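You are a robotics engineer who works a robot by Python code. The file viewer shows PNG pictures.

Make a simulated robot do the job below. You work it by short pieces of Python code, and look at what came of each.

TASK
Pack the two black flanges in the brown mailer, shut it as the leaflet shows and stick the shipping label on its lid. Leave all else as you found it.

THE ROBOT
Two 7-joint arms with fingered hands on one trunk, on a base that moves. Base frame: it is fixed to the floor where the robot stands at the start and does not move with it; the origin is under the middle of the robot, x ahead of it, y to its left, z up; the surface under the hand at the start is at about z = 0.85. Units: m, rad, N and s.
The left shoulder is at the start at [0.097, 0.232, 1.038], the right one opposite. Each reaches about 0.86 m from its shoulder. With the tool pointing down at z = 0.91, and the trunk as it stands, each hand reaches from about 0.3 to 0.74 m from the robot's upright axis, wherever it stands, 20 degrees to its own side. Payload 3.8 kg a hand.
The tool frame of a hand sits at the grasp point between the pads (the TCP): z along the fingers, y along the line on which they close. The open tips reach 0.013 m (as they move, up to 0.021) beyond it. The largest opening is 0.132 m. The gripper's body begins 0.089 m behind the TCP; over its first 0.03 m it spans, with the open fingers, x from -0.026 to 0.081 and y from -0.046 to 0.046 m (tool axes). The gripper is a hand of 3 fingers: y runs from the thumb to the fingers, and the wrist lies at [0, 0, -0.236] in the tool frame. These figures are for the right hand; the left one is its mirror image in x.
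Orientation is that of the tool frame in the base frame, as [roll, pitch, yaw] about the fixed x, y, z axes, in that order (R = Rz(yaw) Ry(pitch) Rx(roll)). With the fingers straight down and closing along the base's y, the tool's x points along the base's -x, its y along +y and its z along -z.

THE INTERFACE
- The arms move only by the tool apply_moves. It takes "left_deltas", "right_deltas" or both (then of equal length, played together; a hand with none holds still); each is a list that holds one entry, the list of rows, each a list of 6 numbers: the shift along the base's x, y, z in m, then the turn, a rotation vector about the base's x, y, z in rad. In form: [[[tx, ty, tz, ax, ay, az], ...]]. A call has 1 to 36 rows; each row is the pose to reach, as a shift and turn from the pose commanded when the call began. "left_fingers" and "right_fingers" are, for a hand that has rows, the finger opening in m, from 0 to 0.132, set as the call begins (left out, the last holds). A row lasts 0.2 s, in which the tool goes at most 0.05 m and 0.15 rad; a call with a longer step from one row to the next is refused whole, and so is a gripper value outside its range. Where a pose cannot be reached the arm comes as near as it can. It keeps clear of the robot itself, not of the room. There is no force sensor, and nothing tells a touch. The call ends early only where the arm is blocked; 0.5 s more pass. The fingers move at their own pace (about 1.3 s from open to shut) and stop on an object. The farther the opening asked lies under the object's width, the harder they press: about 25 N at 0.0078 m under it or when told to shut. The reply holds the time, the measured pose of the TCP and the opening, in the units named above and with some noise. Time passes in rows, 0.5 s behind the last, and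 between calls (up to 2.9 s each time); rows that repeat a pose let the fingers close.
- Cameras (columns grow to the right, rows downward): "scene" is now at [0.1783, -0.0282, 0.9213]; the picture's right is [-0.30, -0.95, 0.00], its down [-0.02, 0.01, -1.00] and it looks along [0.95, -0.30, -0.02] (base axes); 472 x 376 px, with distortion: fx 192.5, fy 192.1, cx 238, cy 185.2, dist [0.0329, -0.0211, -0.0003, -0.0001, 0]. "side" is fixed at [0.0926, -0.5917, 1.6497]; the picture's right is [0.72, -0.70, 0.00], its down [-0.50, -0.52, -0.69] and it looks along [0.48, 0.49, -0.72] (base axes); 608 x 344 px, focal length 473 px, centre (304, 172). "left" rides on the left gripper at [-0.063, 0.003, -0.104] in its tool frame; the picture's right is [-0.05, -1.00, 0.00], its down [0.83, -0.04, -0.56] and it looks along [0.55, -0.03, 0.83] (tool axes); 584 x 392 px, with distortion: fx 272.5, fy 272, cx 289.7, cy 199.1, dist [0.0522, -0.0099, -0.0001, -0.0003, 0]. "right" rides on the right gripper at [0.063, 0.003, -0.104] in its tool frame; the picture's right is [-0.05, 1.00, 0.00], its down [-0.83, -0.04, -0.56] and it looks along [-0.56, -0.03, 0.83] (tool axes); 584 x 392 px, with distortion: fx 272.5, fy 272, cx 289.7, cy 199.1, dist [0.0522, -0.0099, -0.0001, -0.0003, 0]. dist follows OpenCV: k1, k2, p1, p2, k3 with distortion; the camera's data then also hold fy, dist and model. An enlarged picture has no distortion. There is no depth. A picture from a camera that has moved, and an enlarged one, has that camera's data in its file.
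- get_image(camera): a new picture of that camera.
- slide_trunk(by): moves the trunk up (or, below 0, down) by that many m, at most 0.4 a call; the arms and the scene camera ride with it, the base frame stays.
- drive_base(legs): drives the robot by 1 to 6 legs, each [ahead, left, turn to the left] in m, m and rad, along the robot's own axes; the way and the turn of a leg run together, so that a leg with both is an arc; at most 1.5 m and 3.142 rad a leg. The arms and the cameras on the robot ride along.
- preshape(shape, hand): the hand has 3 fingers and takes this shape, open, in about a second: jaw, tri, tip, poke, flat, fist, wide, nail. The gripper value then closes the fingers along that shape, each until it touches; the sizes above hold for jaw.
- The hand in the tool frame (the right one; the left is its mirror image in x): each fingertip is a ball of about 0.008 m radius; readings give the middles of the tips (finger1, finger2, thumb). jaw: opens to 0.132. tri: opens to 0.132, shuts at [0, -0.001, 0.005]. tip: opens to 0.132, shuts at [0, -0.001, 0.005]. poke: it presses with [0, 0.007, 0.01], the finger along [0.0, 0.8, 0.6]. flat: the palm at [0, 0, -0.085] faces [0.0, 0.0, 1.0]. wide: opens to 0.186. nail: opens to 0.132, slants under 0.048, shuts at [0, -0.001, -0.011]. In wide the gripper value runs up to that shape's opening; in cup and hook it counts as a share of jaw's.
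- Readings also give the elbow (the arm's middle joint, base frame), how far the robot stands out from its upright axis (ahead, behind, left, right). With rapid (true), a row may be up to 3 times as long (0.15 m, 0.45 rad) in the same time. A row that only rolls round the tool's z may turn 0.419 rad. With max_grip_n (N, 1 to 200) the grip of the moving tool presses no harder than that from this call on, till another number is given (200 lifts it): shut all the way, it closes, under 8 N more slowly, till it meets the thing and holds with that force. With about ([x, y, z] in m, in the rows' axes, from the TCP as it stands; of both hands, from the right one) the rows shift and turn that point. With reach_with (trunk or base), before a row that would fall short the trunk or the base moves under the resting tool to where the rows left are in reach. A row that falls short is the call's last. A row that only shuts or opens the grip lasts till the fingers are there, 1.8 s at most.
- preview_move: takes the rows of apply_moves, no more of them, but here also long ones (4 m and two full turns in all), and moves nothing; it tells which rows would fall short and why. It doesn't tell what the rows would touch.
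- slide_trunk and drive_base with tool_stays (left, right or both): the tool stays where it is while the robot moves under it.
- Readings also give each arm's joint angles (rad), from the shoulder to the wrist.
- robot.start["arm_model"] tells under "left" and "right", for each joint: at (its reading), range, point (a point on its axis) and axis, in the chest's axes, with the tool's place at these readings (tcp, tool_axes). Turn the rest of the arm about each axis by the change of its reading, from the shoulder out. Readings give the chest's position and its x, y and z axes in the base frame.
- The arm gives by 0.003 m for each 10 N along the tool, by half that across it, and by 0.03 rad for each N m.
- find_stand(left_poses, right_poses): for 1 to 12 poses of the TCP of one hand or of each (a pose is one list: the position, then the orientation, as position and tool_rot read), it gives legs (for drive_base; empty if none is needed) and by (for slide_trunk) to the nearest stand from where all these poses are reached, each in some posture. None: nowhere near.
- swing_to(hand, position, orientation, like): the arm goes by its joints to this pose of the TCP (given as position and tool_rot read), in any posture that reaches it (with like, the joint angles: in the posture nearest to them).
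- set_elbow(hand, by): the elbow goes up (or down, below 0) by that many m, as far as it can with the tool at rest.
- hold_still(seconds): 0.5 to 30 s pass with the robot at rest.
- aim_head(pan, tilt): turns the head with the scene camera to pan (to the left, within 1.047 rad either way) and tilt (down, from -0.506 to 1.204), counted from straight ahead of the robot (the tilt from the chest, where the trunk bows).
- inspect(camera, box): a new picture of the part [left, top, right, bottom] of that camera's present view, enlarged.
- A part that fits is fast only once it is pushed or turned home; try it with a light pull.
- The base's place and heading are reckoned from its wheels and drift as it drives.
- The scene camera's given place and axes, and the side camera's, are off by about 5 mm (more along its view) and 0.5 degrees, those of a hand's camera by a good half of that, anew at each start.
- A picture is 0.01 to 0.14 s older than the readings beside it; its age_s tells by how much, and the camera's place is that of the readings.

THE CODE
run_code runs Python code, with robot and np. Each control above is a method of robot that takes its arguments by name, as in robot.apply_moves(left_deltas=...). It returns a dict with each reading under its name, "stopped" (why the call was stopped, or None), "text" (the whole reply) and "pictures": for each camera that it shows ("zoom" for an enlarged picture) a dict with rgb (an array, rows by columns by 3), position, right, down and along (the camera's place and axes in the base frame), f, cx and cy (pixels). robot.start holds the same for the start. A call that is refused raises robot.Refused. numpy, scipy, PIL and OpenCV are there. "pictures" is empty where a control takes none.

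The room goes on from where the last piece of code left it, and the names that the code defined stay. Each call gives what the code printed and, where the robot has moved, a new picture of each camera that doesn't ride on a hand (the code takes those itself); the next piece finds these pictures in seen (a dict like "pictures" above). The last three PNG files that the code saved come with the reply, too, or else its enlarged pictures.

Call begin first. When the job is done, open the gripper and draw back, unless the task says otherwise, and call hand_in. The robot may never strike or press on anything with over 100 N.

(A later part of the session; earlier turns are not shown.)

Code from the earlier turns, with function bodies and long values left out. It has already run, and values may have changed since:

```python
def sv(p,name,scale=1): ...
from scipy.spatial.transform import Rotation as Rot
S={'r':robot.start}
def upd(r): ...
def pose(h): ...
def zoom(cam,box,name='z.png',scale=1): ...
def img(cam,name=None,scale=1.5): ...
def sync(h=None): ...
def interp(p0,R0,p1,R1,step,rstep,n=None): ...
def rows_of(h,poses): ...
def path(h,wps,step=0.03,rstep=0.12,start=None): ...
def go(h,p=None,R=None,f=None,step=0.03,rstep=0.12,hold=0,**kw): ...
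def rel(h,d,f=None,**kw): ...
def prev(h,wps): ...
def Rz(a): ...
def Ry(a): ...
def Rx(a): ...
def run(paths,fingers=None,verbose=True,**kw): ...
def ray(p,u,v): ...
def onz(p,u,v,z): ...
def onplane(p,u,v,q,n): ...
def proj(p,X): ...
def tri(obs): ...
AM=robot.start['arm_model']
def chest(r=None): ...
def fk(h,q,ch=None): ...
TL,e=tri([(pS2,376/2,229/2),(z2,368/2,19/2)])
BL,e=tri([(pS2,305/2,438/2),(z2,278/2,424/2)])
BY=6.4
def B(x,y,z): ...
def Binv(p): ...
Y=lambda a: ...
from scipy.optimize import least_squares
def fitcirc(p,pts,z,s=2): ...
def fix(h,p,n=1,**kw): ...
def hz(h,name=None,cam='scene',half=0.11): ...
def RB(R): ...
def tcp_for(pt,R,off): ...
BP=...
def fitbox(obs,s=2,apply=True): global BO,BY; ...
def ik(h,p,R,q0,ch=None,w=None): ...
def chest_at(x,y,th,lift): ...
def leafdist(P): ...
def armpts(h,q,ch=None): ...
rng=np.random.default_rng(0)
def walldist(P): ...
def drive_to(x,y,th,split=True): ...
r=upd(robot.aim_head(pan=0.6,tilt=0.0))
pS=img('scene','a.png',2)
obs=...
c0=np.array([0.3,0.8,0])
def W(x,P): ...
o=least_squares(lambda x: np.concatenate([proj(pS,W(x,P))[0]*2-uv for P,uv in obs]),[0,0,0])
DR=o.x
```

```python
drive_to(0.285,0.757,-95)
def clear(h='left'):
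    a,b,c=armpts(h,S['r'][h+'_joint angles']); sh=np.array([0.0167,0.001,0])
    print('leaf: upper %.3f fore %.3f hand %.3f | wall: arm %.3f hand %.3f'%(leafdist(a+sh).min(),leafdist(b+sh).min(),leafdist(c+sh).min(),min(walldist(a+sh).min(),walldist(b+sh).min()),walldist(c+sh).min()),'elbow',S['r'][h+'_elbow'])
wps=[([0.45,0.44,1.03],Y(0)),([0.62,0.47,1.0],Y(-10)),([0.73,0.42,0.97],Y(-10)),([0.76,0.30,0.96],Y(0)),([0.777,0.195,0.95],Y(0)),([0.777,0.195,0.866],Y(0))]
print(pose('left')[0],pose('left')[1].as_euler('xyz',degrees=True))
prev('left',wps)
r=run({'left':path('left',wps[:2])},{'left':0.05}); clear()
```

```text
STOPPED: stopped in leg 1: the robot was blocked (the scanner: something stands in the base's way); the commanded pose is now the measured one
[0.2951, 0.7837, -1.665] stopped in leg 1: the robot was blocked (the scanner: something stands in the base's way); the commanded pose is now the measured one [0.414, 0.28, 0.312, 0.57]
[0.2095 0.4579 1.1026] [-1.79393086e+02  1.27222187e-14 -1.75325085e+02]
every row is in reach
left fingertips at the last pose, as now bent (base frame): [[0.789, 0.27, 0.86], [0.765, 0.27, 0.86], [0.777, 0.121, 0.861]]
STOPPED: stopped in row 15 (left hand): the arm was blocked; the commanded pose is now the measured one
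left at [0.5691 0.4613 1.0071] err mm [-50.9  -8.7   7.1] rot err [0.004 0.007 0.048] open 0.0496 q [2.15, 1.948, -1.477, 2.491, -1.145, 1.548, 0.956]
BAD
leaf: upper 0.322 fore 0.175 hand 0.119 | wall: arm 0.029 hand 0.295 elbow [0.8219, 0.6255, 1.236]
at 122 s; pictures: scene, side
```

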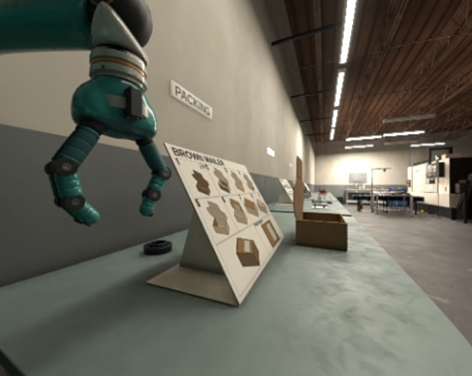

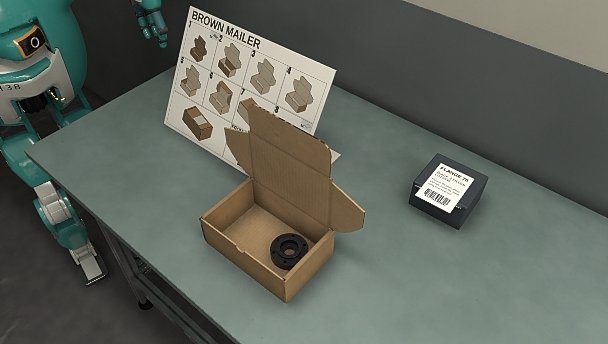

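```python
r=go('left',[0.45,0.44,1.03],Y(0),step=0.02); clear()
print(r['robot x, y, heading'])
lo,hi=np.array(AM['left']['range']).T
sh=np.array([0.0167,0.001,0])
def scan(p,R,h='left',n=16,q0=None):
    out=[]
    q0=np.array(q0 if q0 is not None else S['r'][h+'_joint angles'])
    for k in range(n):
        q,e=ik(h,np.array(p),R,q0+rng.normal(size=7)*0.5)
        if e<0.005:
            a,b,c=armpts(h,q); out.append((b[0].round(3).tolist(),round(float(min(leafdist(a+sh).min(),leafdist(b+sh).min())),3),round(float(min(walldist(a+sh).min(),walldist(b+sh).min())),3),q.round(2).tolist()))
    out.sort(key=lambda t:-t[2]); print(p)
    for o in out[:1]+out[len(out)//2:len(out)//2+1]+out[-1:]: print('   ',o)
for p,R in [([0.45,0.44,1.03],Y(0)),([0.62,0.47,1.0],Y(0)),([0.73,0.42,0.97],Y(0)),([0.76,0.30,0.96],Y(0)),([0.777,0.195,0.95],Y(0)),([0.777,0.195,0.866],Y(0)),([0.5,0.25,1.16],Y(0)),([0.65,0.22,1.16],Y(0)),([0.777,0.195,1.16],Y(0))]: scan(p,R)
```

```text
left at [0.4486 0.4412 1.0307] err mm [-1.4  1.2  0.7] rot err [0.003 0.002 0.002] open 0.0496 q [2.262, 1.464, -1.435, 2.379, -1.079, 1.499, 1.473]
leaf: upper 0.242 fore 0.196 hand 0.148 | wall: arm 0.120 hand 0.417 elbow [0.7412, 0.4955, 1.2731]
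[0.2951, 0.7837, -1.665]
[0.45, 0.44, 1.03]
    ([0.732, 0.523, 1.322], 0.219, 0.127, [2.66, 1.45, -1.92, 2.38, -1.04, 1.33, 1.37])
    ([0.745, 0.474, 1.229], 0.17, 0.119, [1.94, 1.42, -1.05, 2.38, -1.11, 1.65, 1.55])
    ([0.743, 0.497, 1.275], 0.197, 0.118, [2.27, 1.47, -1.45, 2.38, -1.08, 1.49, 1.47])
[0.62, 0.47, 1.0]
    ([0.816, 0.694, 1.265], 0.171, 0.026, [1.48, 2.19, -0.93, 2.46, -1.09, 1.43, 0.81])
    ([0.833, 0.679, 1.219], 0.171, 0.011, [2.17, 2.13, -1.56, 2.48, -1.19, 1.59, 0.89])
    ([0.838, 0.661, 1.163], 0.171, 0.008, [2.97, 2.2, -2.27, 2.46, -1.3, 1.79, 0.95])
[0.73, 0.42, 0.97]
    ([0.822, 0.701, 1.253], 0.161, 0.02, [1.57, 2.21, -1.3, 2.15, -1.23, 1.38, 0.41])
    ([0.832, 0.701, 1.221], 0.161, 0.009, [1.99, 2.2, -1.64, 2.15, -1.32, 1.5, 0.45])
    ([0.848, 0.664, 1.079], 0.161, -0.002, [0.07, 1.41, 0.7, 2.08, -1.51, 2.01, 0.56])
[0.76, 0.3, 0.96]
    ([0.813, 0.592, 1.235], 0.157, 0.04, [2.37, 1.84, -2.14, 1.66, -1.29, 1.41, 0.28])
    ([0.817, 0.592, 1.223], 0.157, 0.036, [1.88, 1.86, -1.6, 1.67, -1.3, 1.45, 0.29])
    ([0.821, 0.593, 1.207], 0.157, 0.031, [1.24, 1.84, -0.9, 1.66, -1.32, 1.51, 0.3])
[0.777, 0.195, 0.95]
    ([0.741, 0.483, 1.258], 0.156, 0.115, [2.3, 1.41, -2.4, 1.1, -0.89, 1.27, -0.05])
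    ([0.77, 0.494, 1.204], 0.156, 0.092, [1.85, 1.51, -1.61, 1.11, -1.26, 1.48, 0.07])
    ([0.778, 0.493, 1.162], 0.156, 0.084, [1.5, 1.47, -1.03, 1.11, -1.5, 1.65, 0.1])
[0.777, 0.195, 0.866]
    ([0.746, 0.47, 1.216], 0.141, 0.115, [2.05, 1.4, -2.26, 1.11, -0.92, 1.12, -0.03])
    ([0.769, 0.485, 1.177], 0.142, 0.094, [1.72, 1.47, -1.67, 1.12, -1.23, 1.28, 0.07])
    ([0.78, 0.493, 1.128], 0.142, 0.083, [1.33, 1.42, -1.02, 1.12, -1.51, 1.48, 0.11])
[0.5, 0.25, 1.16]
    ([0.667, 0.495, 1.358], 0.261, 0.195, [2.73, 1.2, -2.1, 1.43, -0.88, 1.64, 0.68])
    ([0.685, 0.471, 1.317], 0.23, 0.179, [2.48, 1.26, -1.68, 1.43, -1.05, 1.79, 0.79])
    ([0.689, 0.449, 1.278], 0.197, 0.177, [2.23, 1.24, -1.29, 1.43, -1.2, 1.94, 0.86])
[0.65, 0.22, 1.16]
    ([0.689, 0.514, 1.358], 0.265, 0.171, [2.83, 1.26, -2.51, 1.16, -0.81, 1.63, 0.2])
    ([0.73, 0.476, 1.265], 0.213, 0.134, [2.18, 1.4, -1.31, 1.18, -1.35, 2.01, 0.41])
    ([0.73, 0.48, 1.272], 0.218, 0.134, [2.23, 1.4, -1.4, 1.18, -1.31, 1.98, 0.4])
[0.777, 0.195, 1.16]
    ([0.705, 0.456, 1.27], 0.205, 0.115, [2.21, 1.3, -1.43, 0.56, -1.54, 2.01, -0.16])
    ([0.704, 0.458, 1.274], 0.208, 0.115, [2.25, 1.3, -1.53, 0.56, -1.47, 1.98, -0.16])
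    ([0.704, 0.457, 1.271], 0.206, 0.115, [2.22, 1.3, -1.45, 0.56, -1.52, 2.0, -0.16])
at 124 s; pictures: scene, side
```

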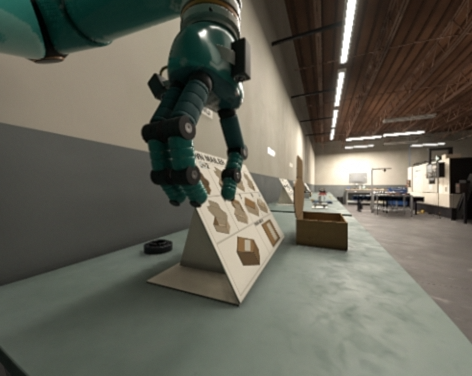

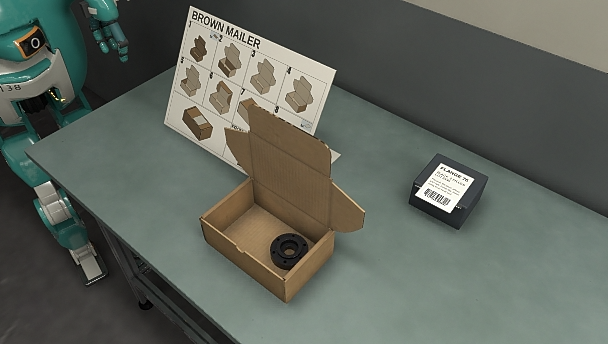

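```python
wps=[([0.42,0.36,1.10],Y(0)),([0.47,0.22,1.17],Y(0)),([0.62,0.20,1.17],Y(0)),([0.72,0.20,1.165],Y(0)),([0.765,0.20,1.15],Y(0)),([0.777,0.195,1.05],Y(0)),([0.777,0.195,0.866],Y(0))]
prev('left',wps)
for w in wps[:3]:
    r=run({'left':path('left',[w],step=0.025)}); clear()
    if r.get('bad'): break
pL=img('left','a.png',2)
```

```text
every row is in reach
left fingertips at the last pose, as now bent (base frame): [[0.789, 0.228, 0.861], [0.765, 0.227, 0.861], [0.777, 0.161, 0.862]]
left at [0.4203 0.3599 1.1008] err mm [ 0.3 -0.1  0.8] rot err [0.005 0.002 0.001] open 0.0496 q [2.34, 1.292, -1.428, 1.962, -1.028, 1.667, 1.292]
leaf: upper 0.223 fore 0.207 hand 0.164 | wall: arm 0.167 hand 0.452 elbow [0.6976, 0.4641, 1.2927]
left at [0.4682 0.2182 1.1679] err mm [-1.8 -1.8 -2.1] rot err [0.003 0.002 0.001] open 0.0496 q [2.313, 1.1, -1.442, 1.232, -1.173, 1.894, 0.784]
leaf: upper 0.203 fore 0.204 hand 0.166 | wall: arm 0.221 hand 0.419 elbow [0.6462, 0.4381, 1.3]
left at [0.62   0.1999 1.1708] err mm [ 0.  -0.1  0.8] rot err [0.005 0.004 0.001] open 0.0496 q [2.292, 1.292, -1.496, 1.061, -1.274, 1.957, 0.398]
leaf: upper 0.218 fore 0.214 hand 0.054 | wall: arm 0.166 hand 0.270 elbow [0.7002, 0.4635, 1.2868]
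at 130 s; pictures: scene, side, a.png
```

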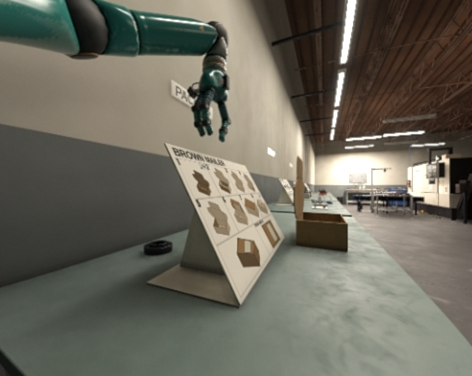

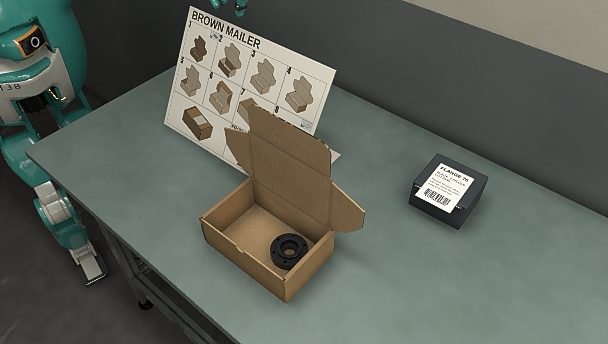

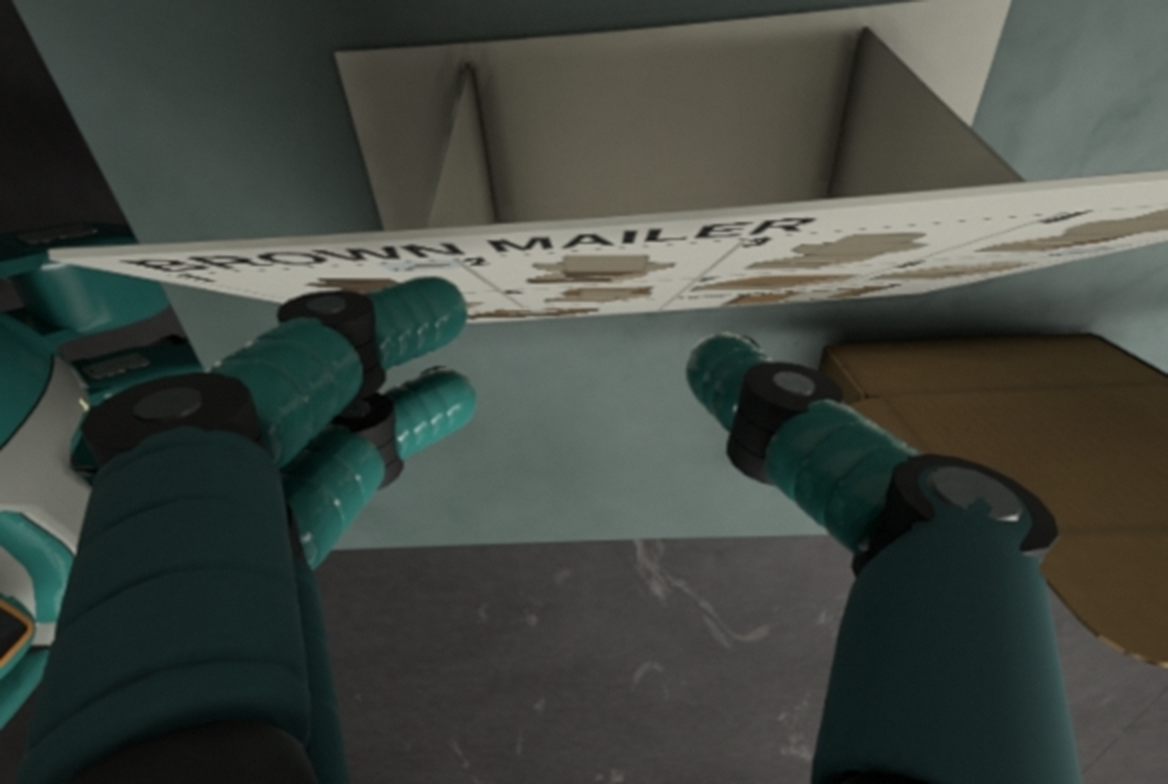

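```python
for w in [([0.72,0.20,1.165],Y(0)),([0.765,0.20,1.15],Y(0)),([0.772,0.195,1.05],Y(0)),([0.772,0.195,0.95],Y(0))]:
    r=run({'left':path('left',[w],step=0.02)},{'left':0.105}); clear()
    if r.get('bad'): break
pL=img('left','a.png',2)
```

```text
left at [0.7206 0.2008 1.1646] err mm [ 0.6  0.8 -0.4] rot err [0.003 0.002 0.002] open 0.1041 q [2.257, 1.358, -1.51, 0.857, -1.377, 1.979, 0.099]
leaf: upper 0.224 fore 0.222 hand 0.096 | wall: arm 0.147 hand 0.172 elbow [0.717, 0.4732, 1.2809]
left at [0.7643 0.2008 1.151 ] err mm [-0.7  0.8  1. ] rot err [0.005 0.002 0.002] open 0.1041 q [2.218, 1.361, -1.522, 0.724, -1.417, 1.958, -0.054]
leaf: upper 0.218 fore 0.218 hand 0.132 | wall: arm 0.127 hand 0.127 elbow [0.7184, 0.4736, 1.27]
left at [0.771  0.1937 1.0516] err mm [-1.  -1.3  1.6] rot err [0.003 0.002 0.002] open 0.1042 q [1.986, 1.466, -1.524, 0.976, -1.328, 1.721, 0.042]
leaf: upper 0.226 fore 0.201 hand 0.135 | wall: arm 0.108 hand 0.121 elbow [0.7542, 0.4849, 1.2377]
left at [0.7704 0.1941 0.9496] err mm [-1.6 -0.9 -0.4] rot err [0.003 0.002 0.001] open 0.1042 q [1.84, 1.497, -1.607, 1.115, -1.264, 1.475, 0.087]
leaf: upper 0.224 fore 0.149 hand 0.133 | wall: arm 0.096 hand 0.123 elbow [0.7685, 0.4919, 1.2059]
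at 136 s; pictures: scene, side, a.png
```

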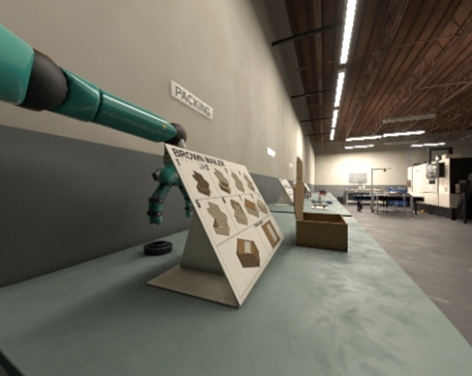

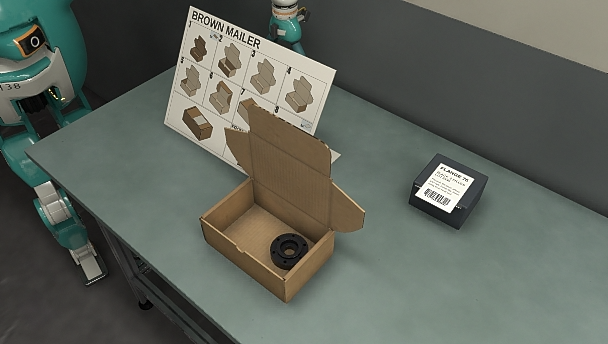

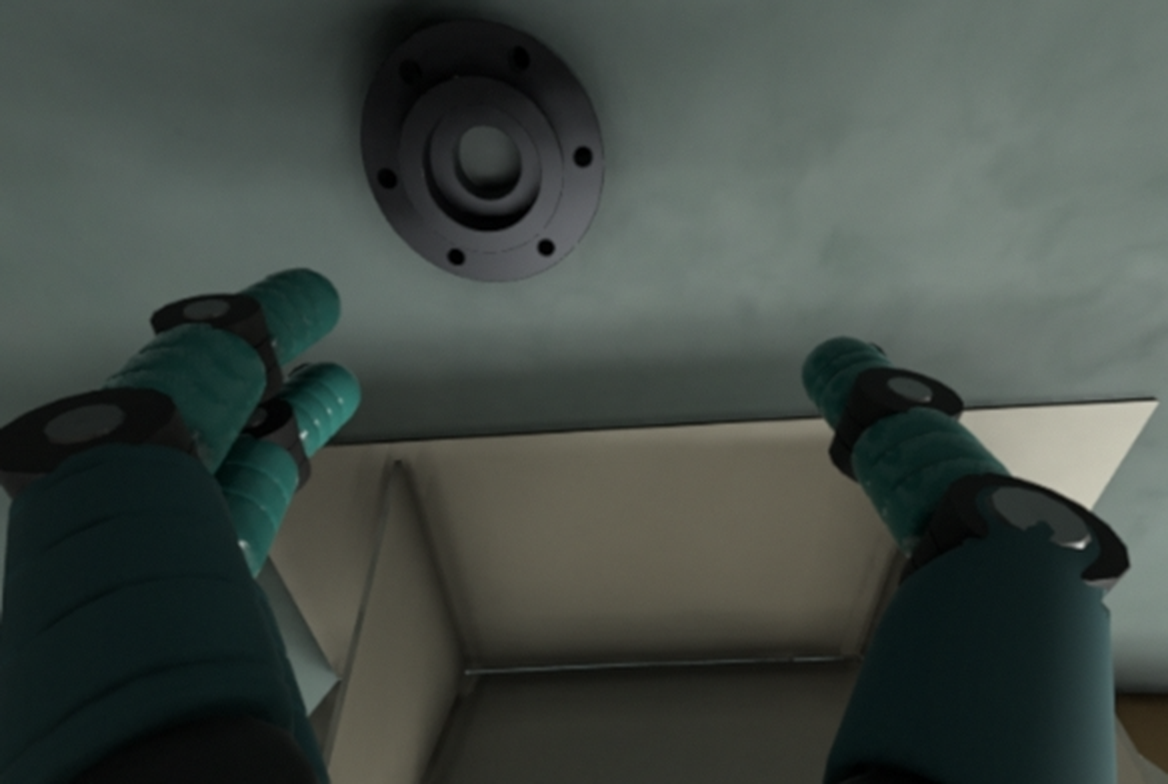

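```python
hs=[(519,57),(583,157),(546,247),(456,257),(387,178),(409,70)]
for z in [0.866,0.87]: print(fitcirc(pL,hs,z))
c=fitcirc(pL,hs,0.868)[0]; F2=np.array([c[0],c[1],0.866])
r=upd(robot.set_elbow(hand='left',by=0.04)); clear(); print(r['left_position'],r['left_joint angles']); sync('left')
r=go('left',[F2[0],F2[1]-0.002,0.91],Y(4),step=0.015); clear()
pL=img('left','a.png',2)
```

```text
(array([0.7966, 0.2255, 0.032 ]), np.float64(0.0002))
(array([0.7974, 0.2249, 0.0313]), np.float64(0.0002))
leaf: upper 0.227 fore 0.151 hand 0.135 | wall: arm 0.113 hand 0.121 elbow [0.7505, 0.4861, 1.244]
[0.7709, 0.1946, 0.9505] [2.175, 1.454, -2.162, 1.11, -1.019, 1.328, 0.016]
left at [0.7986 0.2235 0.9084] err mm [ 1.6  0.3 -1.6] rot err [-0.002 -0.002  0.004] open 0.1042 q [2.11, 1.559, -2.152, 1.225, -1.075, 1.234, 0.086]
leaf: upper 0.245 fore 0.167 hand 0.165 | wall: arm 0.086 hand 0.092 elbow [0.7737, 0.5122, 1.2289]
at 138 s; pictures: scene, side, a.png
```

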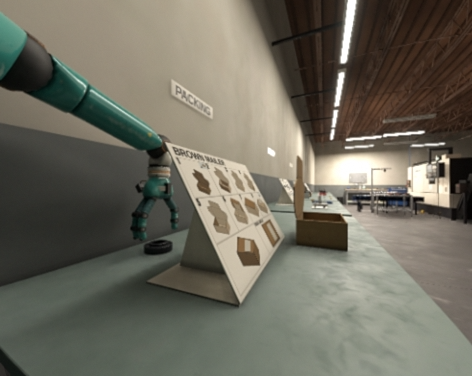

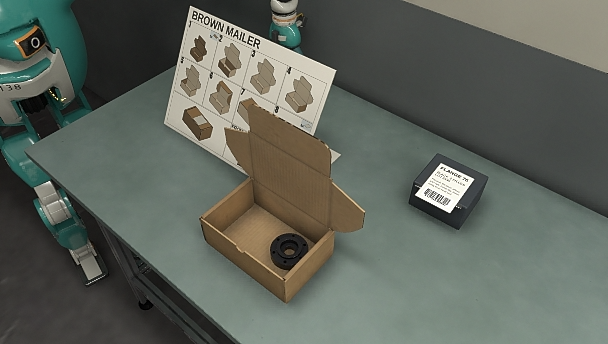

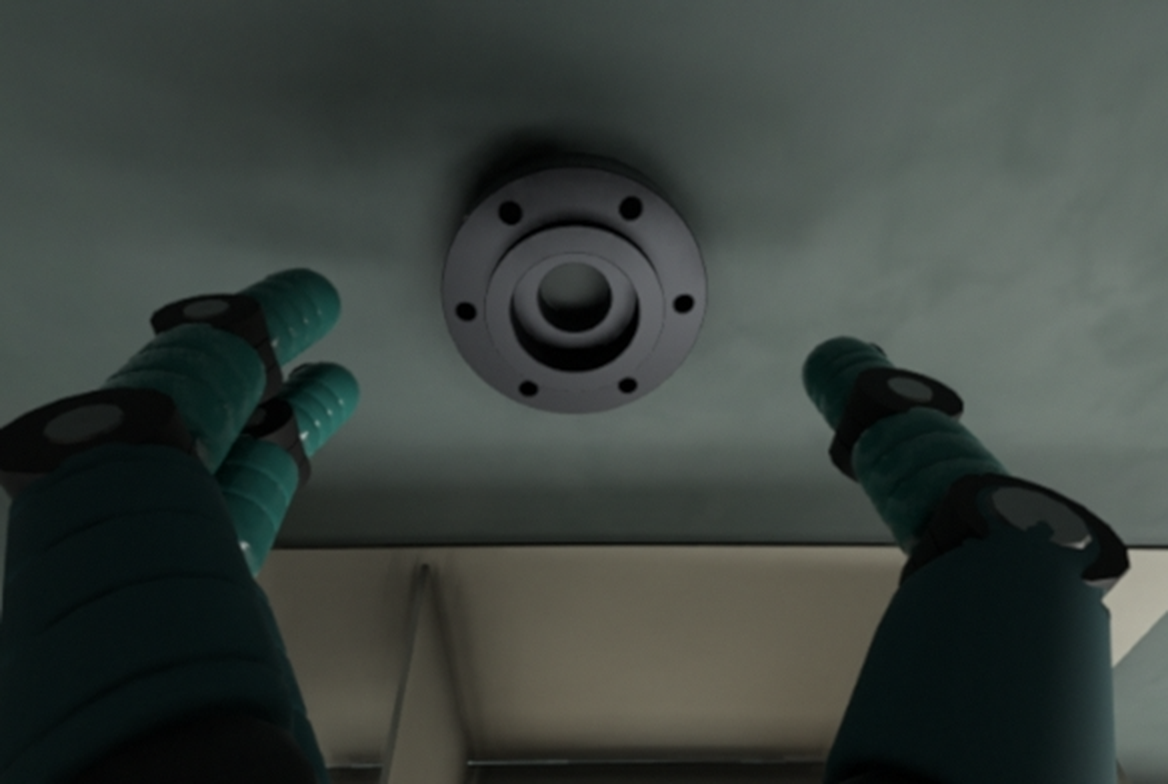

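```python
c=fitcirc(pL,[(630,207),(683,303),(627,385),(528,388),(466,311),(510,212)],0.868)[0]; print(c)
r=go('left',[c[0]-0.001,c[1]-0.001,0.8665],step=0.01); clear()
if abs(pose('left')[0][2]-0.866)>0.0012: fix('left',[c[0],c[1]-0.001,0.866])
pL=img('left','a.png',1.5)
r=go('left',f=0.062,hold=4); print(r['left_fingertips'])
r=rel('left',[-0.005,0,0.035],step=0.008); print(r['left_fingertips'])
pL=img('left','b.png',1.5)
```

```text
[0.7965 0.2245 0.0315]
left at [0.7953 0.2235 0.8657] err mm [-0.2  0.  -0.8] rot err [-0.002 -0.002  0.004] open 0.1042 q [2.004, 1.525, -2.145, 1.225, -1.051, 1.131, 0.082]
leaf: upper 0.233 fore 0.164 hand 0.164 | wall: arm 0.089 hand 0.093 elbow [0.7736, 0.5009, 1.2136]
left at [0.7955 0.2235 0.8653] err mm [ 0.   0.  -1.2] rot err [-0.002 -0.002  0.004] open 0.0672 q [2.004, 1.525, -2.145, 1.227, -1.052, 1.131, 0.084]
[[-0.0118, 0.0392, 0.0051], [0.0119, 0.0395, 0.0046], [0.0003, -0.0457, 0.0042]]
left at [0.7907 0.2231 0.9006] err mm [ 0.2 -0.4 -0.9] rot err [-0.002 -0.002  0.004] open 0.0676 q [2.082, 1.559, -2.124, 1.25, -1.091, 1.22, 0.113]
[[-0.0118, 0.0392, 0.0051], [0.0119, 0.0395, 0.0046], [0.0003, -0.0457, 0.0042]]
at 143 s; pictures: scene, side, a.png, b.png
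```

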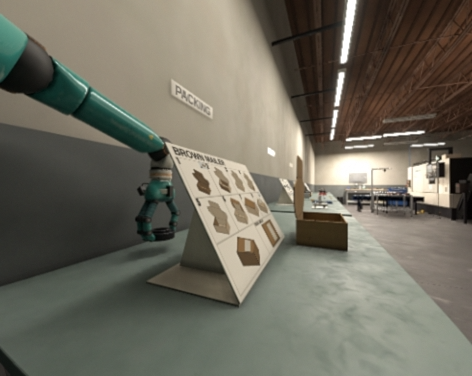

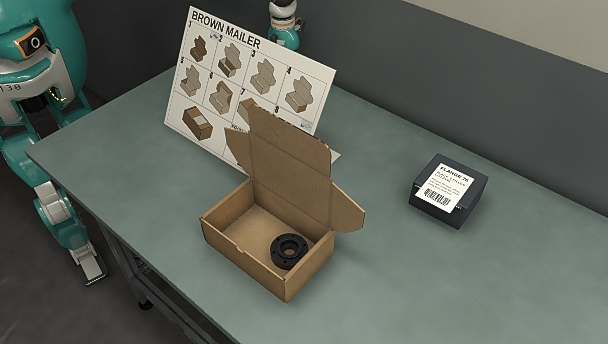

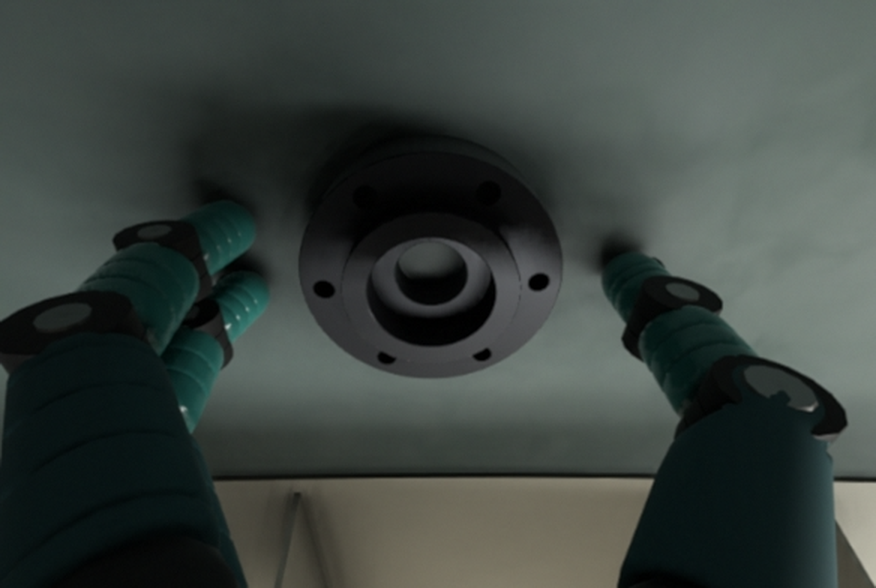

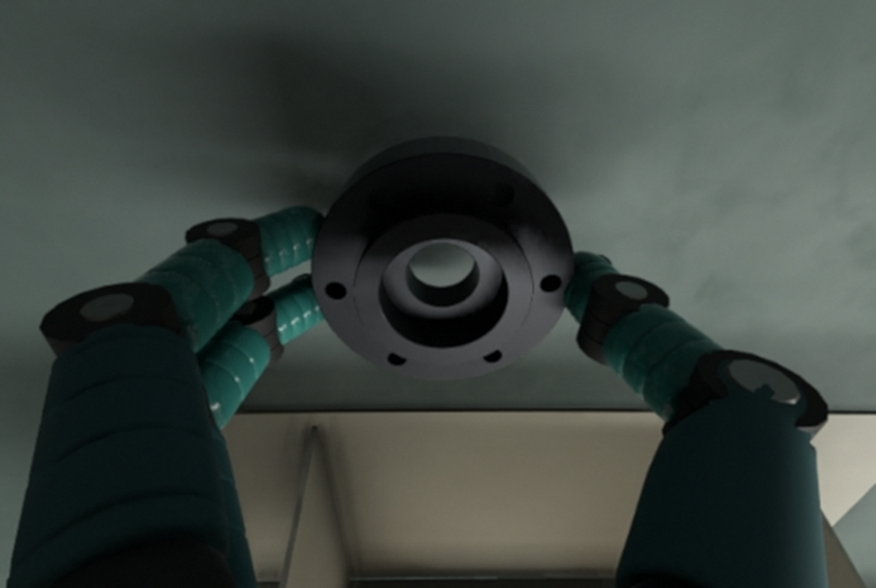

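```python
for w in [([0.772,0.198,0.96],Y(0)),([0.765,0.20,1.15],Y(0)),([0.72,0.20,1.17],Y(0)),([0.60,0.20,1.175],Y(0)),([0.46,0.23,1.16],Y(0)),([0.33,0.38,1.10],Y(10)),([0.22,0.45,1.08],Y(20))]:
    r=run({'left':path('left',[w],step=0.025)}); clear()
    if r.get('bad'): break
print(r['stands out'])
pL=img('left','a.png',1.5)
```

```text
left at [0.7718 0.1982 0.9605] err mm [-0.2  0.2  0.5] rot err [-0.003 -0.002  0.   ] open 0.0676 q [2.154, 1.48, -2.093, 1.131, -1.07, 1.36, 0.037]
leaf: upper 0.234 fore 0.156 hand 0.137 | wall: arm 0.106 hand 0.120 elbow [0.7575, 0.4956, 1.2424]
left at [0.7645 0.2003 1.1502] err mm [-0.5  0.3  0.2] rot err [-0.005 -0.     0.   ] open 0.0675 q [2.442, 1.351, -2.039, 0.75, -1.117, 1.82, -0.086]
leaf: upper 0.241 fore 0.239 hand 0.134 | wall: arm 0.125 hand 0.125 elbow [0.7158, 0.4847, 1.2971]
left at [0.7216 0.2022 1.169 ] err mm [ 1.6  2.2 -1. ] rot err [-0.003 -0.002  0.002] open 0.0675 q [2.501, 1.335, -2.012, 0.857, -1.112, 1.845, 0.051]
leaf: upper 0.249 fore 0.246 hand 0.100 | wall: arm 0.154 hand 0.170 elbow [0.7071, 0.4855, 1.309]
left at [0.6003 0.1986 1.1746] err mm [ 0.3 -1.4 -0.4] rot err [-0.005 -0.002  0.002] open 0.0675 q [2.573, 1.236, -1.997, 1.08, -1.014, 1.789, 0.37]
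leaf: upper 0.249 fore 0.244 hand 0.066 | wall: arm 0.185 hand 0.292 elbow [0.677, 0.4777, 1.3321]
left at [0.4609 0.2319 1.1585] err mm [ 0.9  1.9 -1.5] rot err [-0.003 -0.002  0.002] open 0.0675 q [2.599, 1.101, -1.932, 1.323, -0.922, 1.67, 0.731]
leaf: upper 0.252 fore 0.249 hand 0.167 | wall: arm 0.225 hand 0.426 elbow [0.6387, 0.467, 1.3496]
left at [0.33   0.3797 1.0974] err mm [ 0.  -0.3 -2.6] rot err [ 0.    -0.005  0.001] open 0.0673 q [2.658, 1.019, -1.799, 1.895, -0.864, 1.403, 1.51]
leaf: upper 0.267 fore 0.271 hand 0.246 | wall: arm 0.253 hand 0.542 elbow [0.6126, 0.472, 1.3689]
left at [0.2218 0.4492 1.0793] err mm [ 1.8 -0.8 -0.7] rot err [ 0.005 -0.003  0.003] open 0.0673 q [2.683, 0.714, -1.7, 1.864, -0.813, 1.285, 1.941]
leaf: upper 0.288 fore 0.305 hand 0.347 | wall: arm 0.324 hand 0.642 elbow [0.5103, 0.4614, 1.3788]
[0.408, 0.28, 0.312, 0.57]
at 155 s; pictures: scene, side, a.png
```

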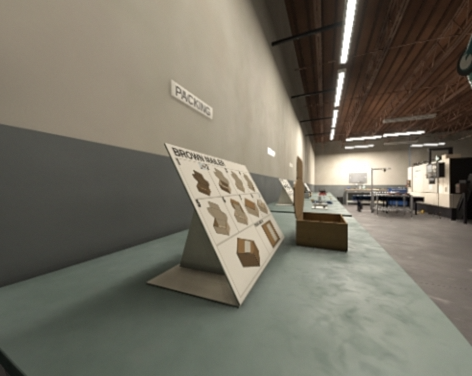

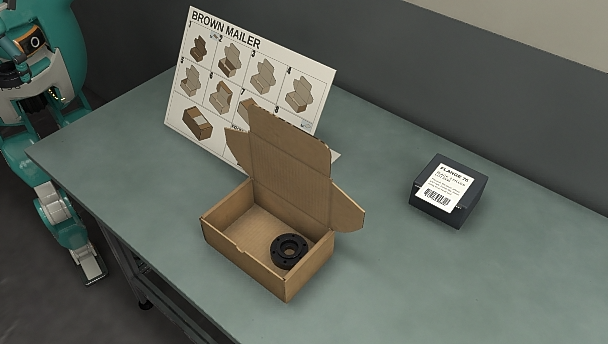

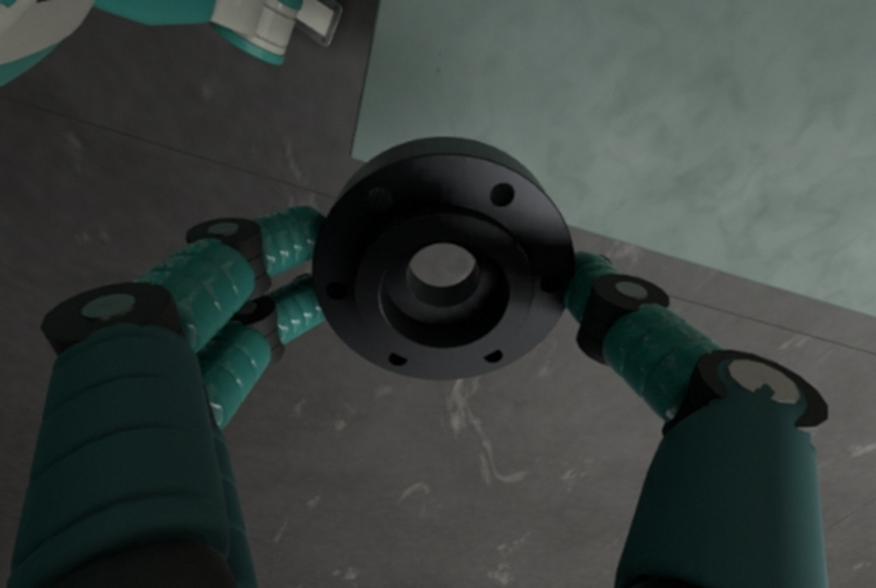

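```python
drive_to(0.28,0.85,-95.4)
drive_to(-0.17,0.85,6.5)
r=upd(robot.aim_head(pan=-0.3,tilt=0.1))
drive_to(-0.07,-0.2,6.5)
print(S['r']['left_opening'],S['r']['left_position'])
r=upd(robot.aim_head(pan=0.0,tilt=0.1))
pS=img('scene','a.png',2)
```

```text
[0.2756, 0.8483, -1.673] None [0.406, 0.28, 0.311, 0.57]
[-0.1724, 0.844, 0.153] None [0.408, 0.28, 0.311, 0.57]
[-0.0735, -0.2131, 0.116] None [0.408, 0.28, 0.312, 0.569]
0.0673 [0.2661, -0.2115, 1.0781]
at 178 s; pictures: scene, side, a.png
```

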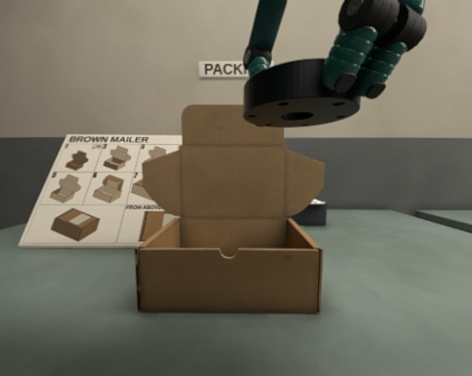

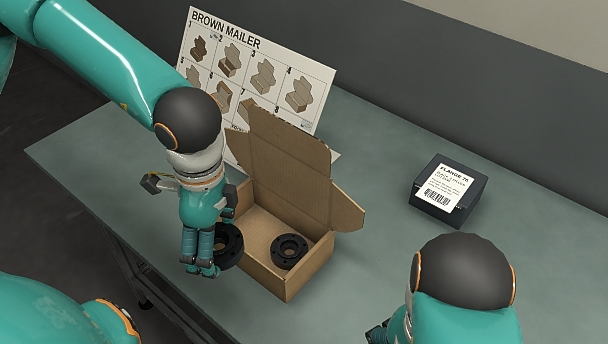

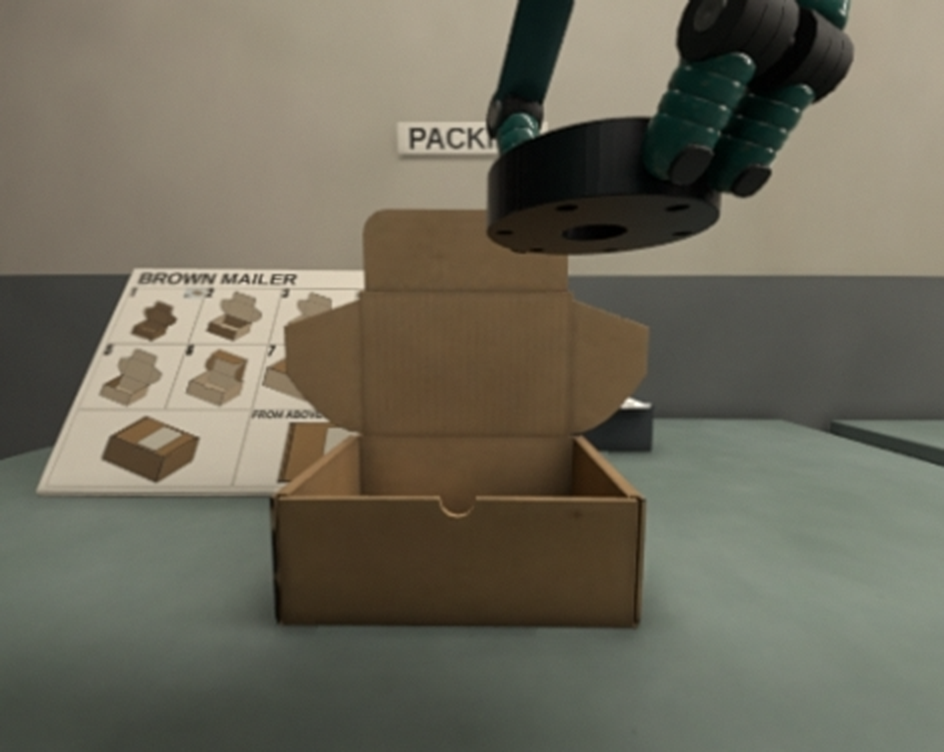

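```python
fitbox([(pS,'FLo',272,497),(pS,'FRo',646,497),(pS,'FLb',277,623),(pS,'FRb',640,626),(pS,'BLi',361,437),(pS,'BRi',573,437)])
t=B(-0.51,0,0); print(t)
drive_to(t[0],t[1],BY)
r=go('left',B(-0.13,0.0,0.10),Y(BY+140))
r=go('left',B(-0.08,0.02,0.06),Y(BY+140))
pL=img('left','a.png',2); pS=img('scene','b.png',2)
```

```text
box [ 0.4795 -0.1361  6.2586] res [ 0.8  0.9 -1.2  1.6  1.4  0.8 -0.7  0.6  0.1 -0.4 -0.7 -0.1]
[-0.02750153 -0.19172222  0.931     ]
[-0.0296, -0.1907, 0.11] None [0.407, 0.28, 0.311, 0.57]
left at [ 0.3521 -0.1478  1.0322] err mm [1.9 2.5 1.2] rot err [ 0.001 -0.003  0.005] open 0.0673 q [2.644, 0.761, -1.873, 1.89, -0.876, 1.166, 2.243]
left at [ 0.3974 -0.125   0.9921] err mm [-0.4 -0.   1.1] rot err [ 0.    -0.     0.003] open 0.0673 q [2.531, 0.761, -1.93, 1.806, -0.956, 1.136, 2.142]
at 183 s; pictures: scene, side, a.png, b.png
```

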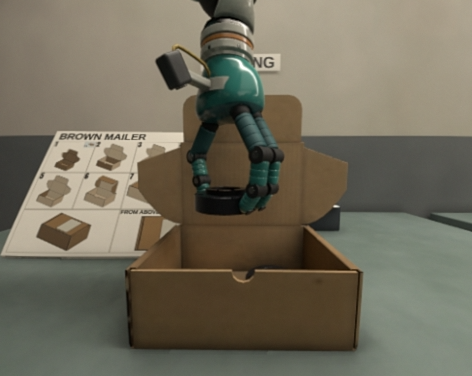

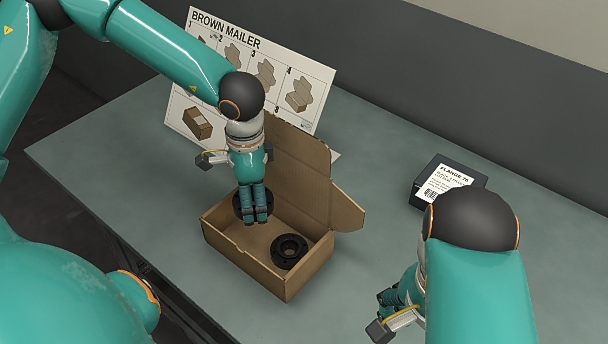

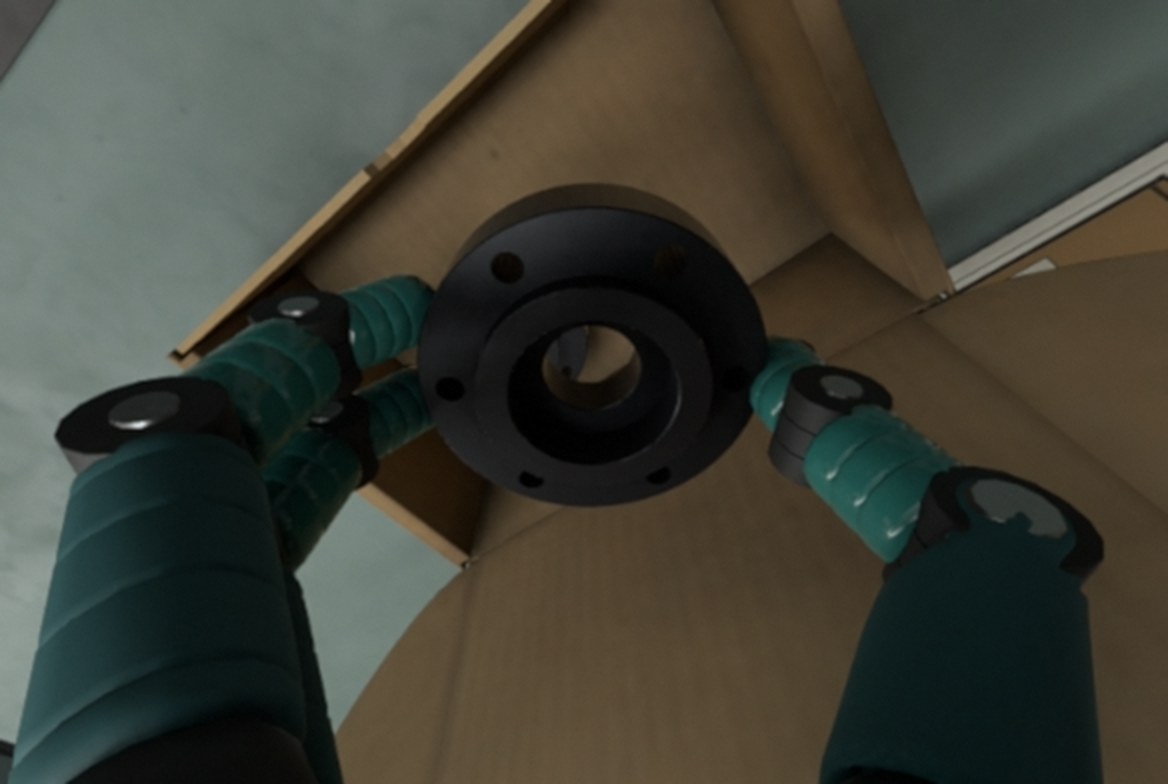

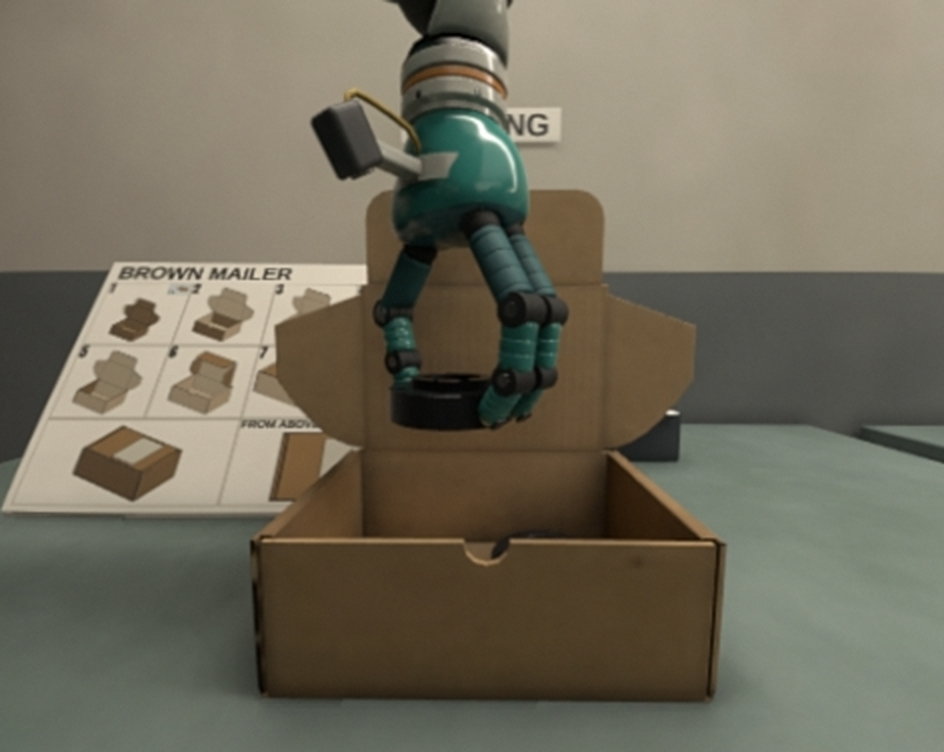

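```python
fitbox([(pL,'FRo',168,356),(pL,'BRo',460,567),(pL,'flBL',831,233),(pL,'BLo',955,292),(pL,'BLi',918,298)])
t=B(-0.0655,0.034,0.02)
r=go('left',t,Y(BY+137),step=0.015); fix('left',t)
r=rel('left',[0,0,-0.05],step=0.012)
print(Binv(pose('left')[0]))
pL=img('left','a.png',2); hz('left','b.png',cam='side')
```

```text
box [ 0.4771 -0.1337  7.1759] res [ 1.3 -0.7  0.5 -1.1 -1.3 -1.1 -1.4 -1.5  0.8  2.4]
left at [ 0.4083 -0.1079  0.9525] err mm [0.4 0.3 1.5] rot err [ 0.001  0.    -0.001] open 0.0673 q [2.456, 0.763, -1.969, 1.815, -1.031, 1.073, 2.098]
left at [ 0.4082 -0.108   0.9522] err mm [0.7 0.5 2.7] rot err [0.001 0.    0.   ] open 0.0673 q [2.456, 0.763, -1.969, 1.817, -1.033, 1.073, 2.1]
left at [ 0.4097 -0.1082  0.8987] err mm [ 2.2  0.3 -0.8] rot err [0.002 0.002 0.   ] open 0.0673 q [2.384, 0.705, -2.028, 1.819, -1.105, 0.967, 2.138]
[-0.06371965  0.03377094 -0.0323    ]
at 185 s; pictures: scene, side, a.png, b.png
```

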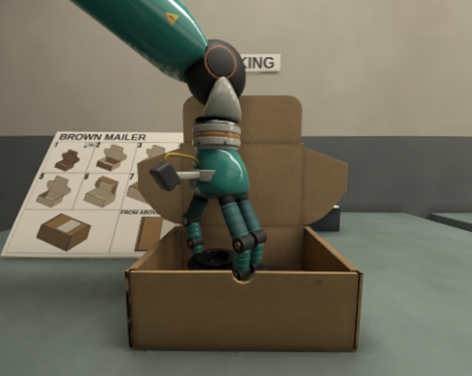

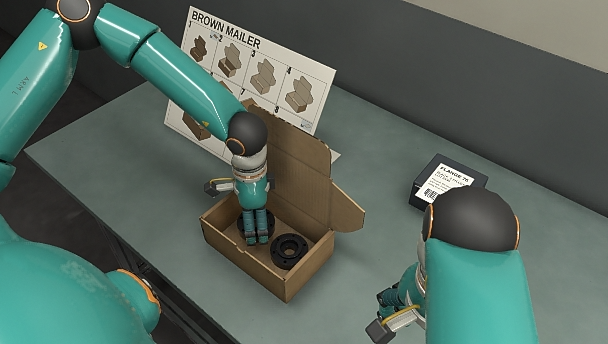

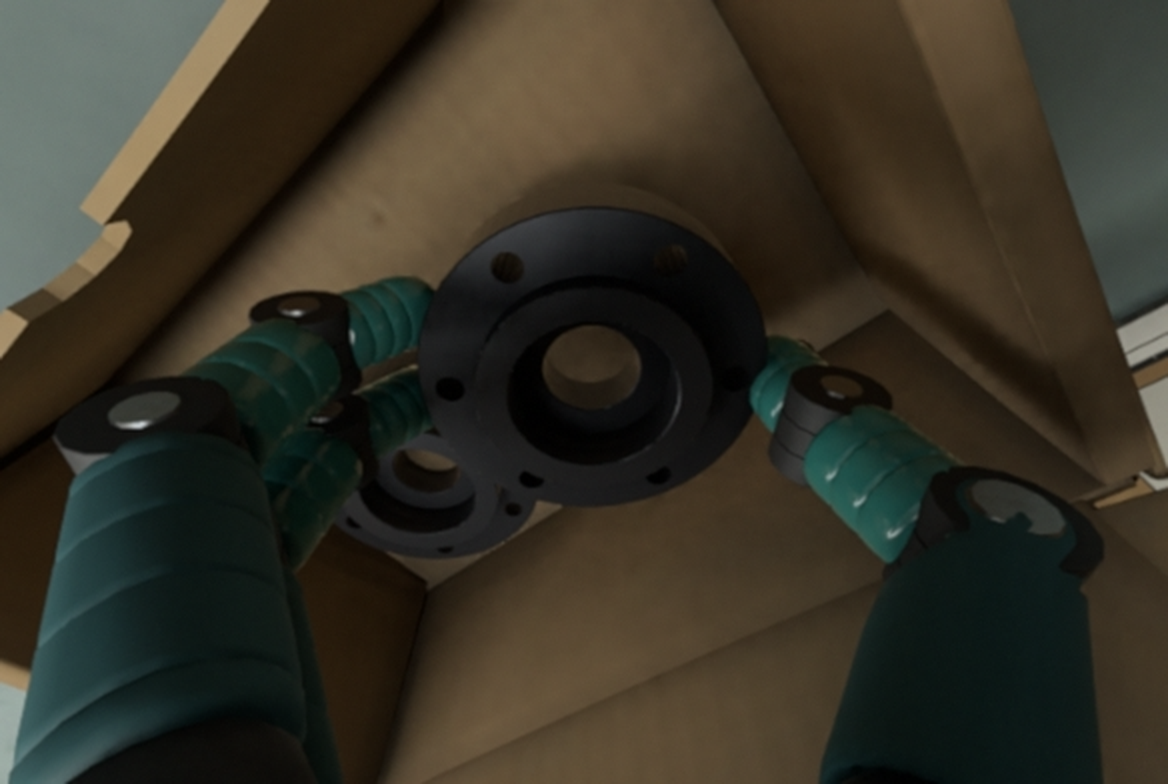

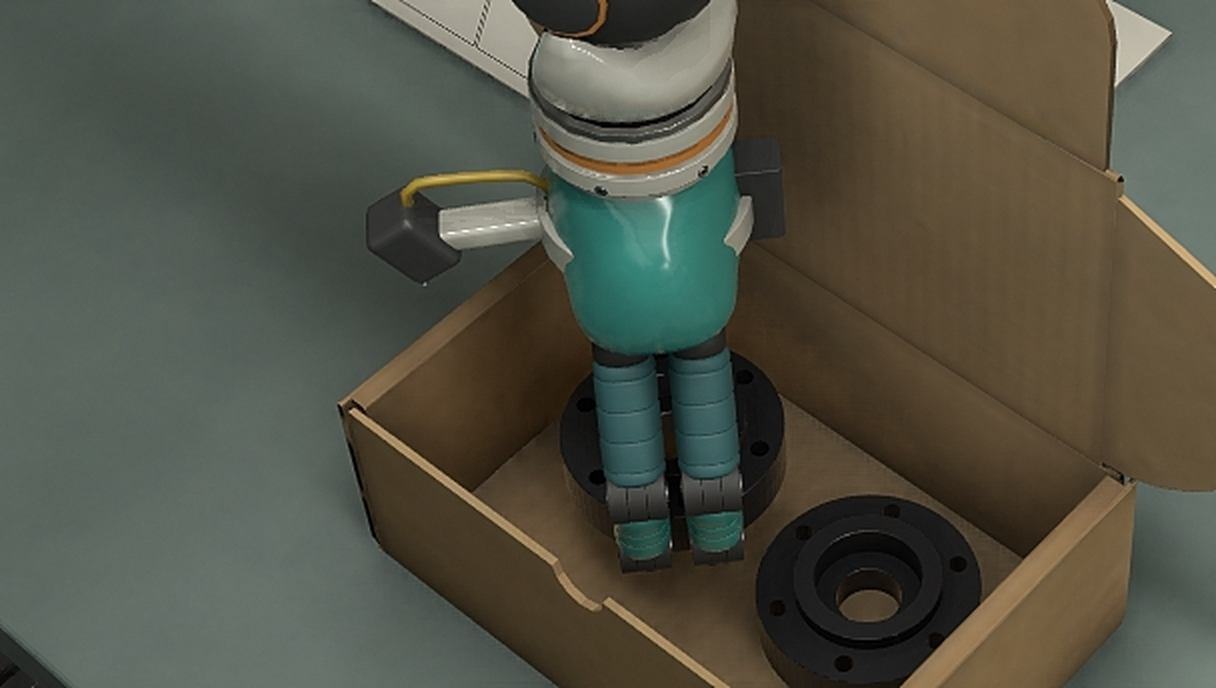

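```python
r=rel('left',[-0.001,0,-0.0295],step=0.006)
hz('left','b.png',cam='side')
r=go('left',f=0.081,hold=3); print(r['left_fingertips'])
r=rel('left',[0,0,0.09],step=0.012)
r=go('left',B(-0.11,0.02,0.10),Y(BY+160),f=0.132)
pL=img('left','a.png',2)
```

```text
left at [ 0.4086 -0.1088  0.8711] err mm [ 2.1 -0.3  1.1] rot err [0.001 0.    0.   ] open 0.0673 q [2.34, 0.672, -2.056, 1.815, -1.155, 0.913, 2.169]
left at [ 0.4087 -0.1088  0.8711] err mm [ 2.2 -0.3  1.1] rot err [0.001 0.    0.   ] open 0.0814 q [2.34, 0.672, -2.056, 1.815, -1.155, 0.913, 2.169]
[[-0.0125, 0.0479, 0.0044], [0.0124, 0.0479, 0.0069], [-0.0009, -0.0497, 0.0038]]
left at [ 0.4084 -0.1083  0.9627] err mm [1.9 0.2 2.7] rot err [ 0.001  0.    -0.001] open 0.0814 q [2.464, 0.77, -1.958, 1.812, -1.019, 1.091, 2.093]
left at [ 0.3658 -0.1283  1.031 ] err mm [ 0.3 -0.7 -0. ] rot err [-0.001 -0.004 -0.001] open 0.1318 q [2.674, 0.791, -1.962, 1.883, -0.845, 1.136, 2.508]
at 192 s; pictures: scene, side, b.png, a.png
```

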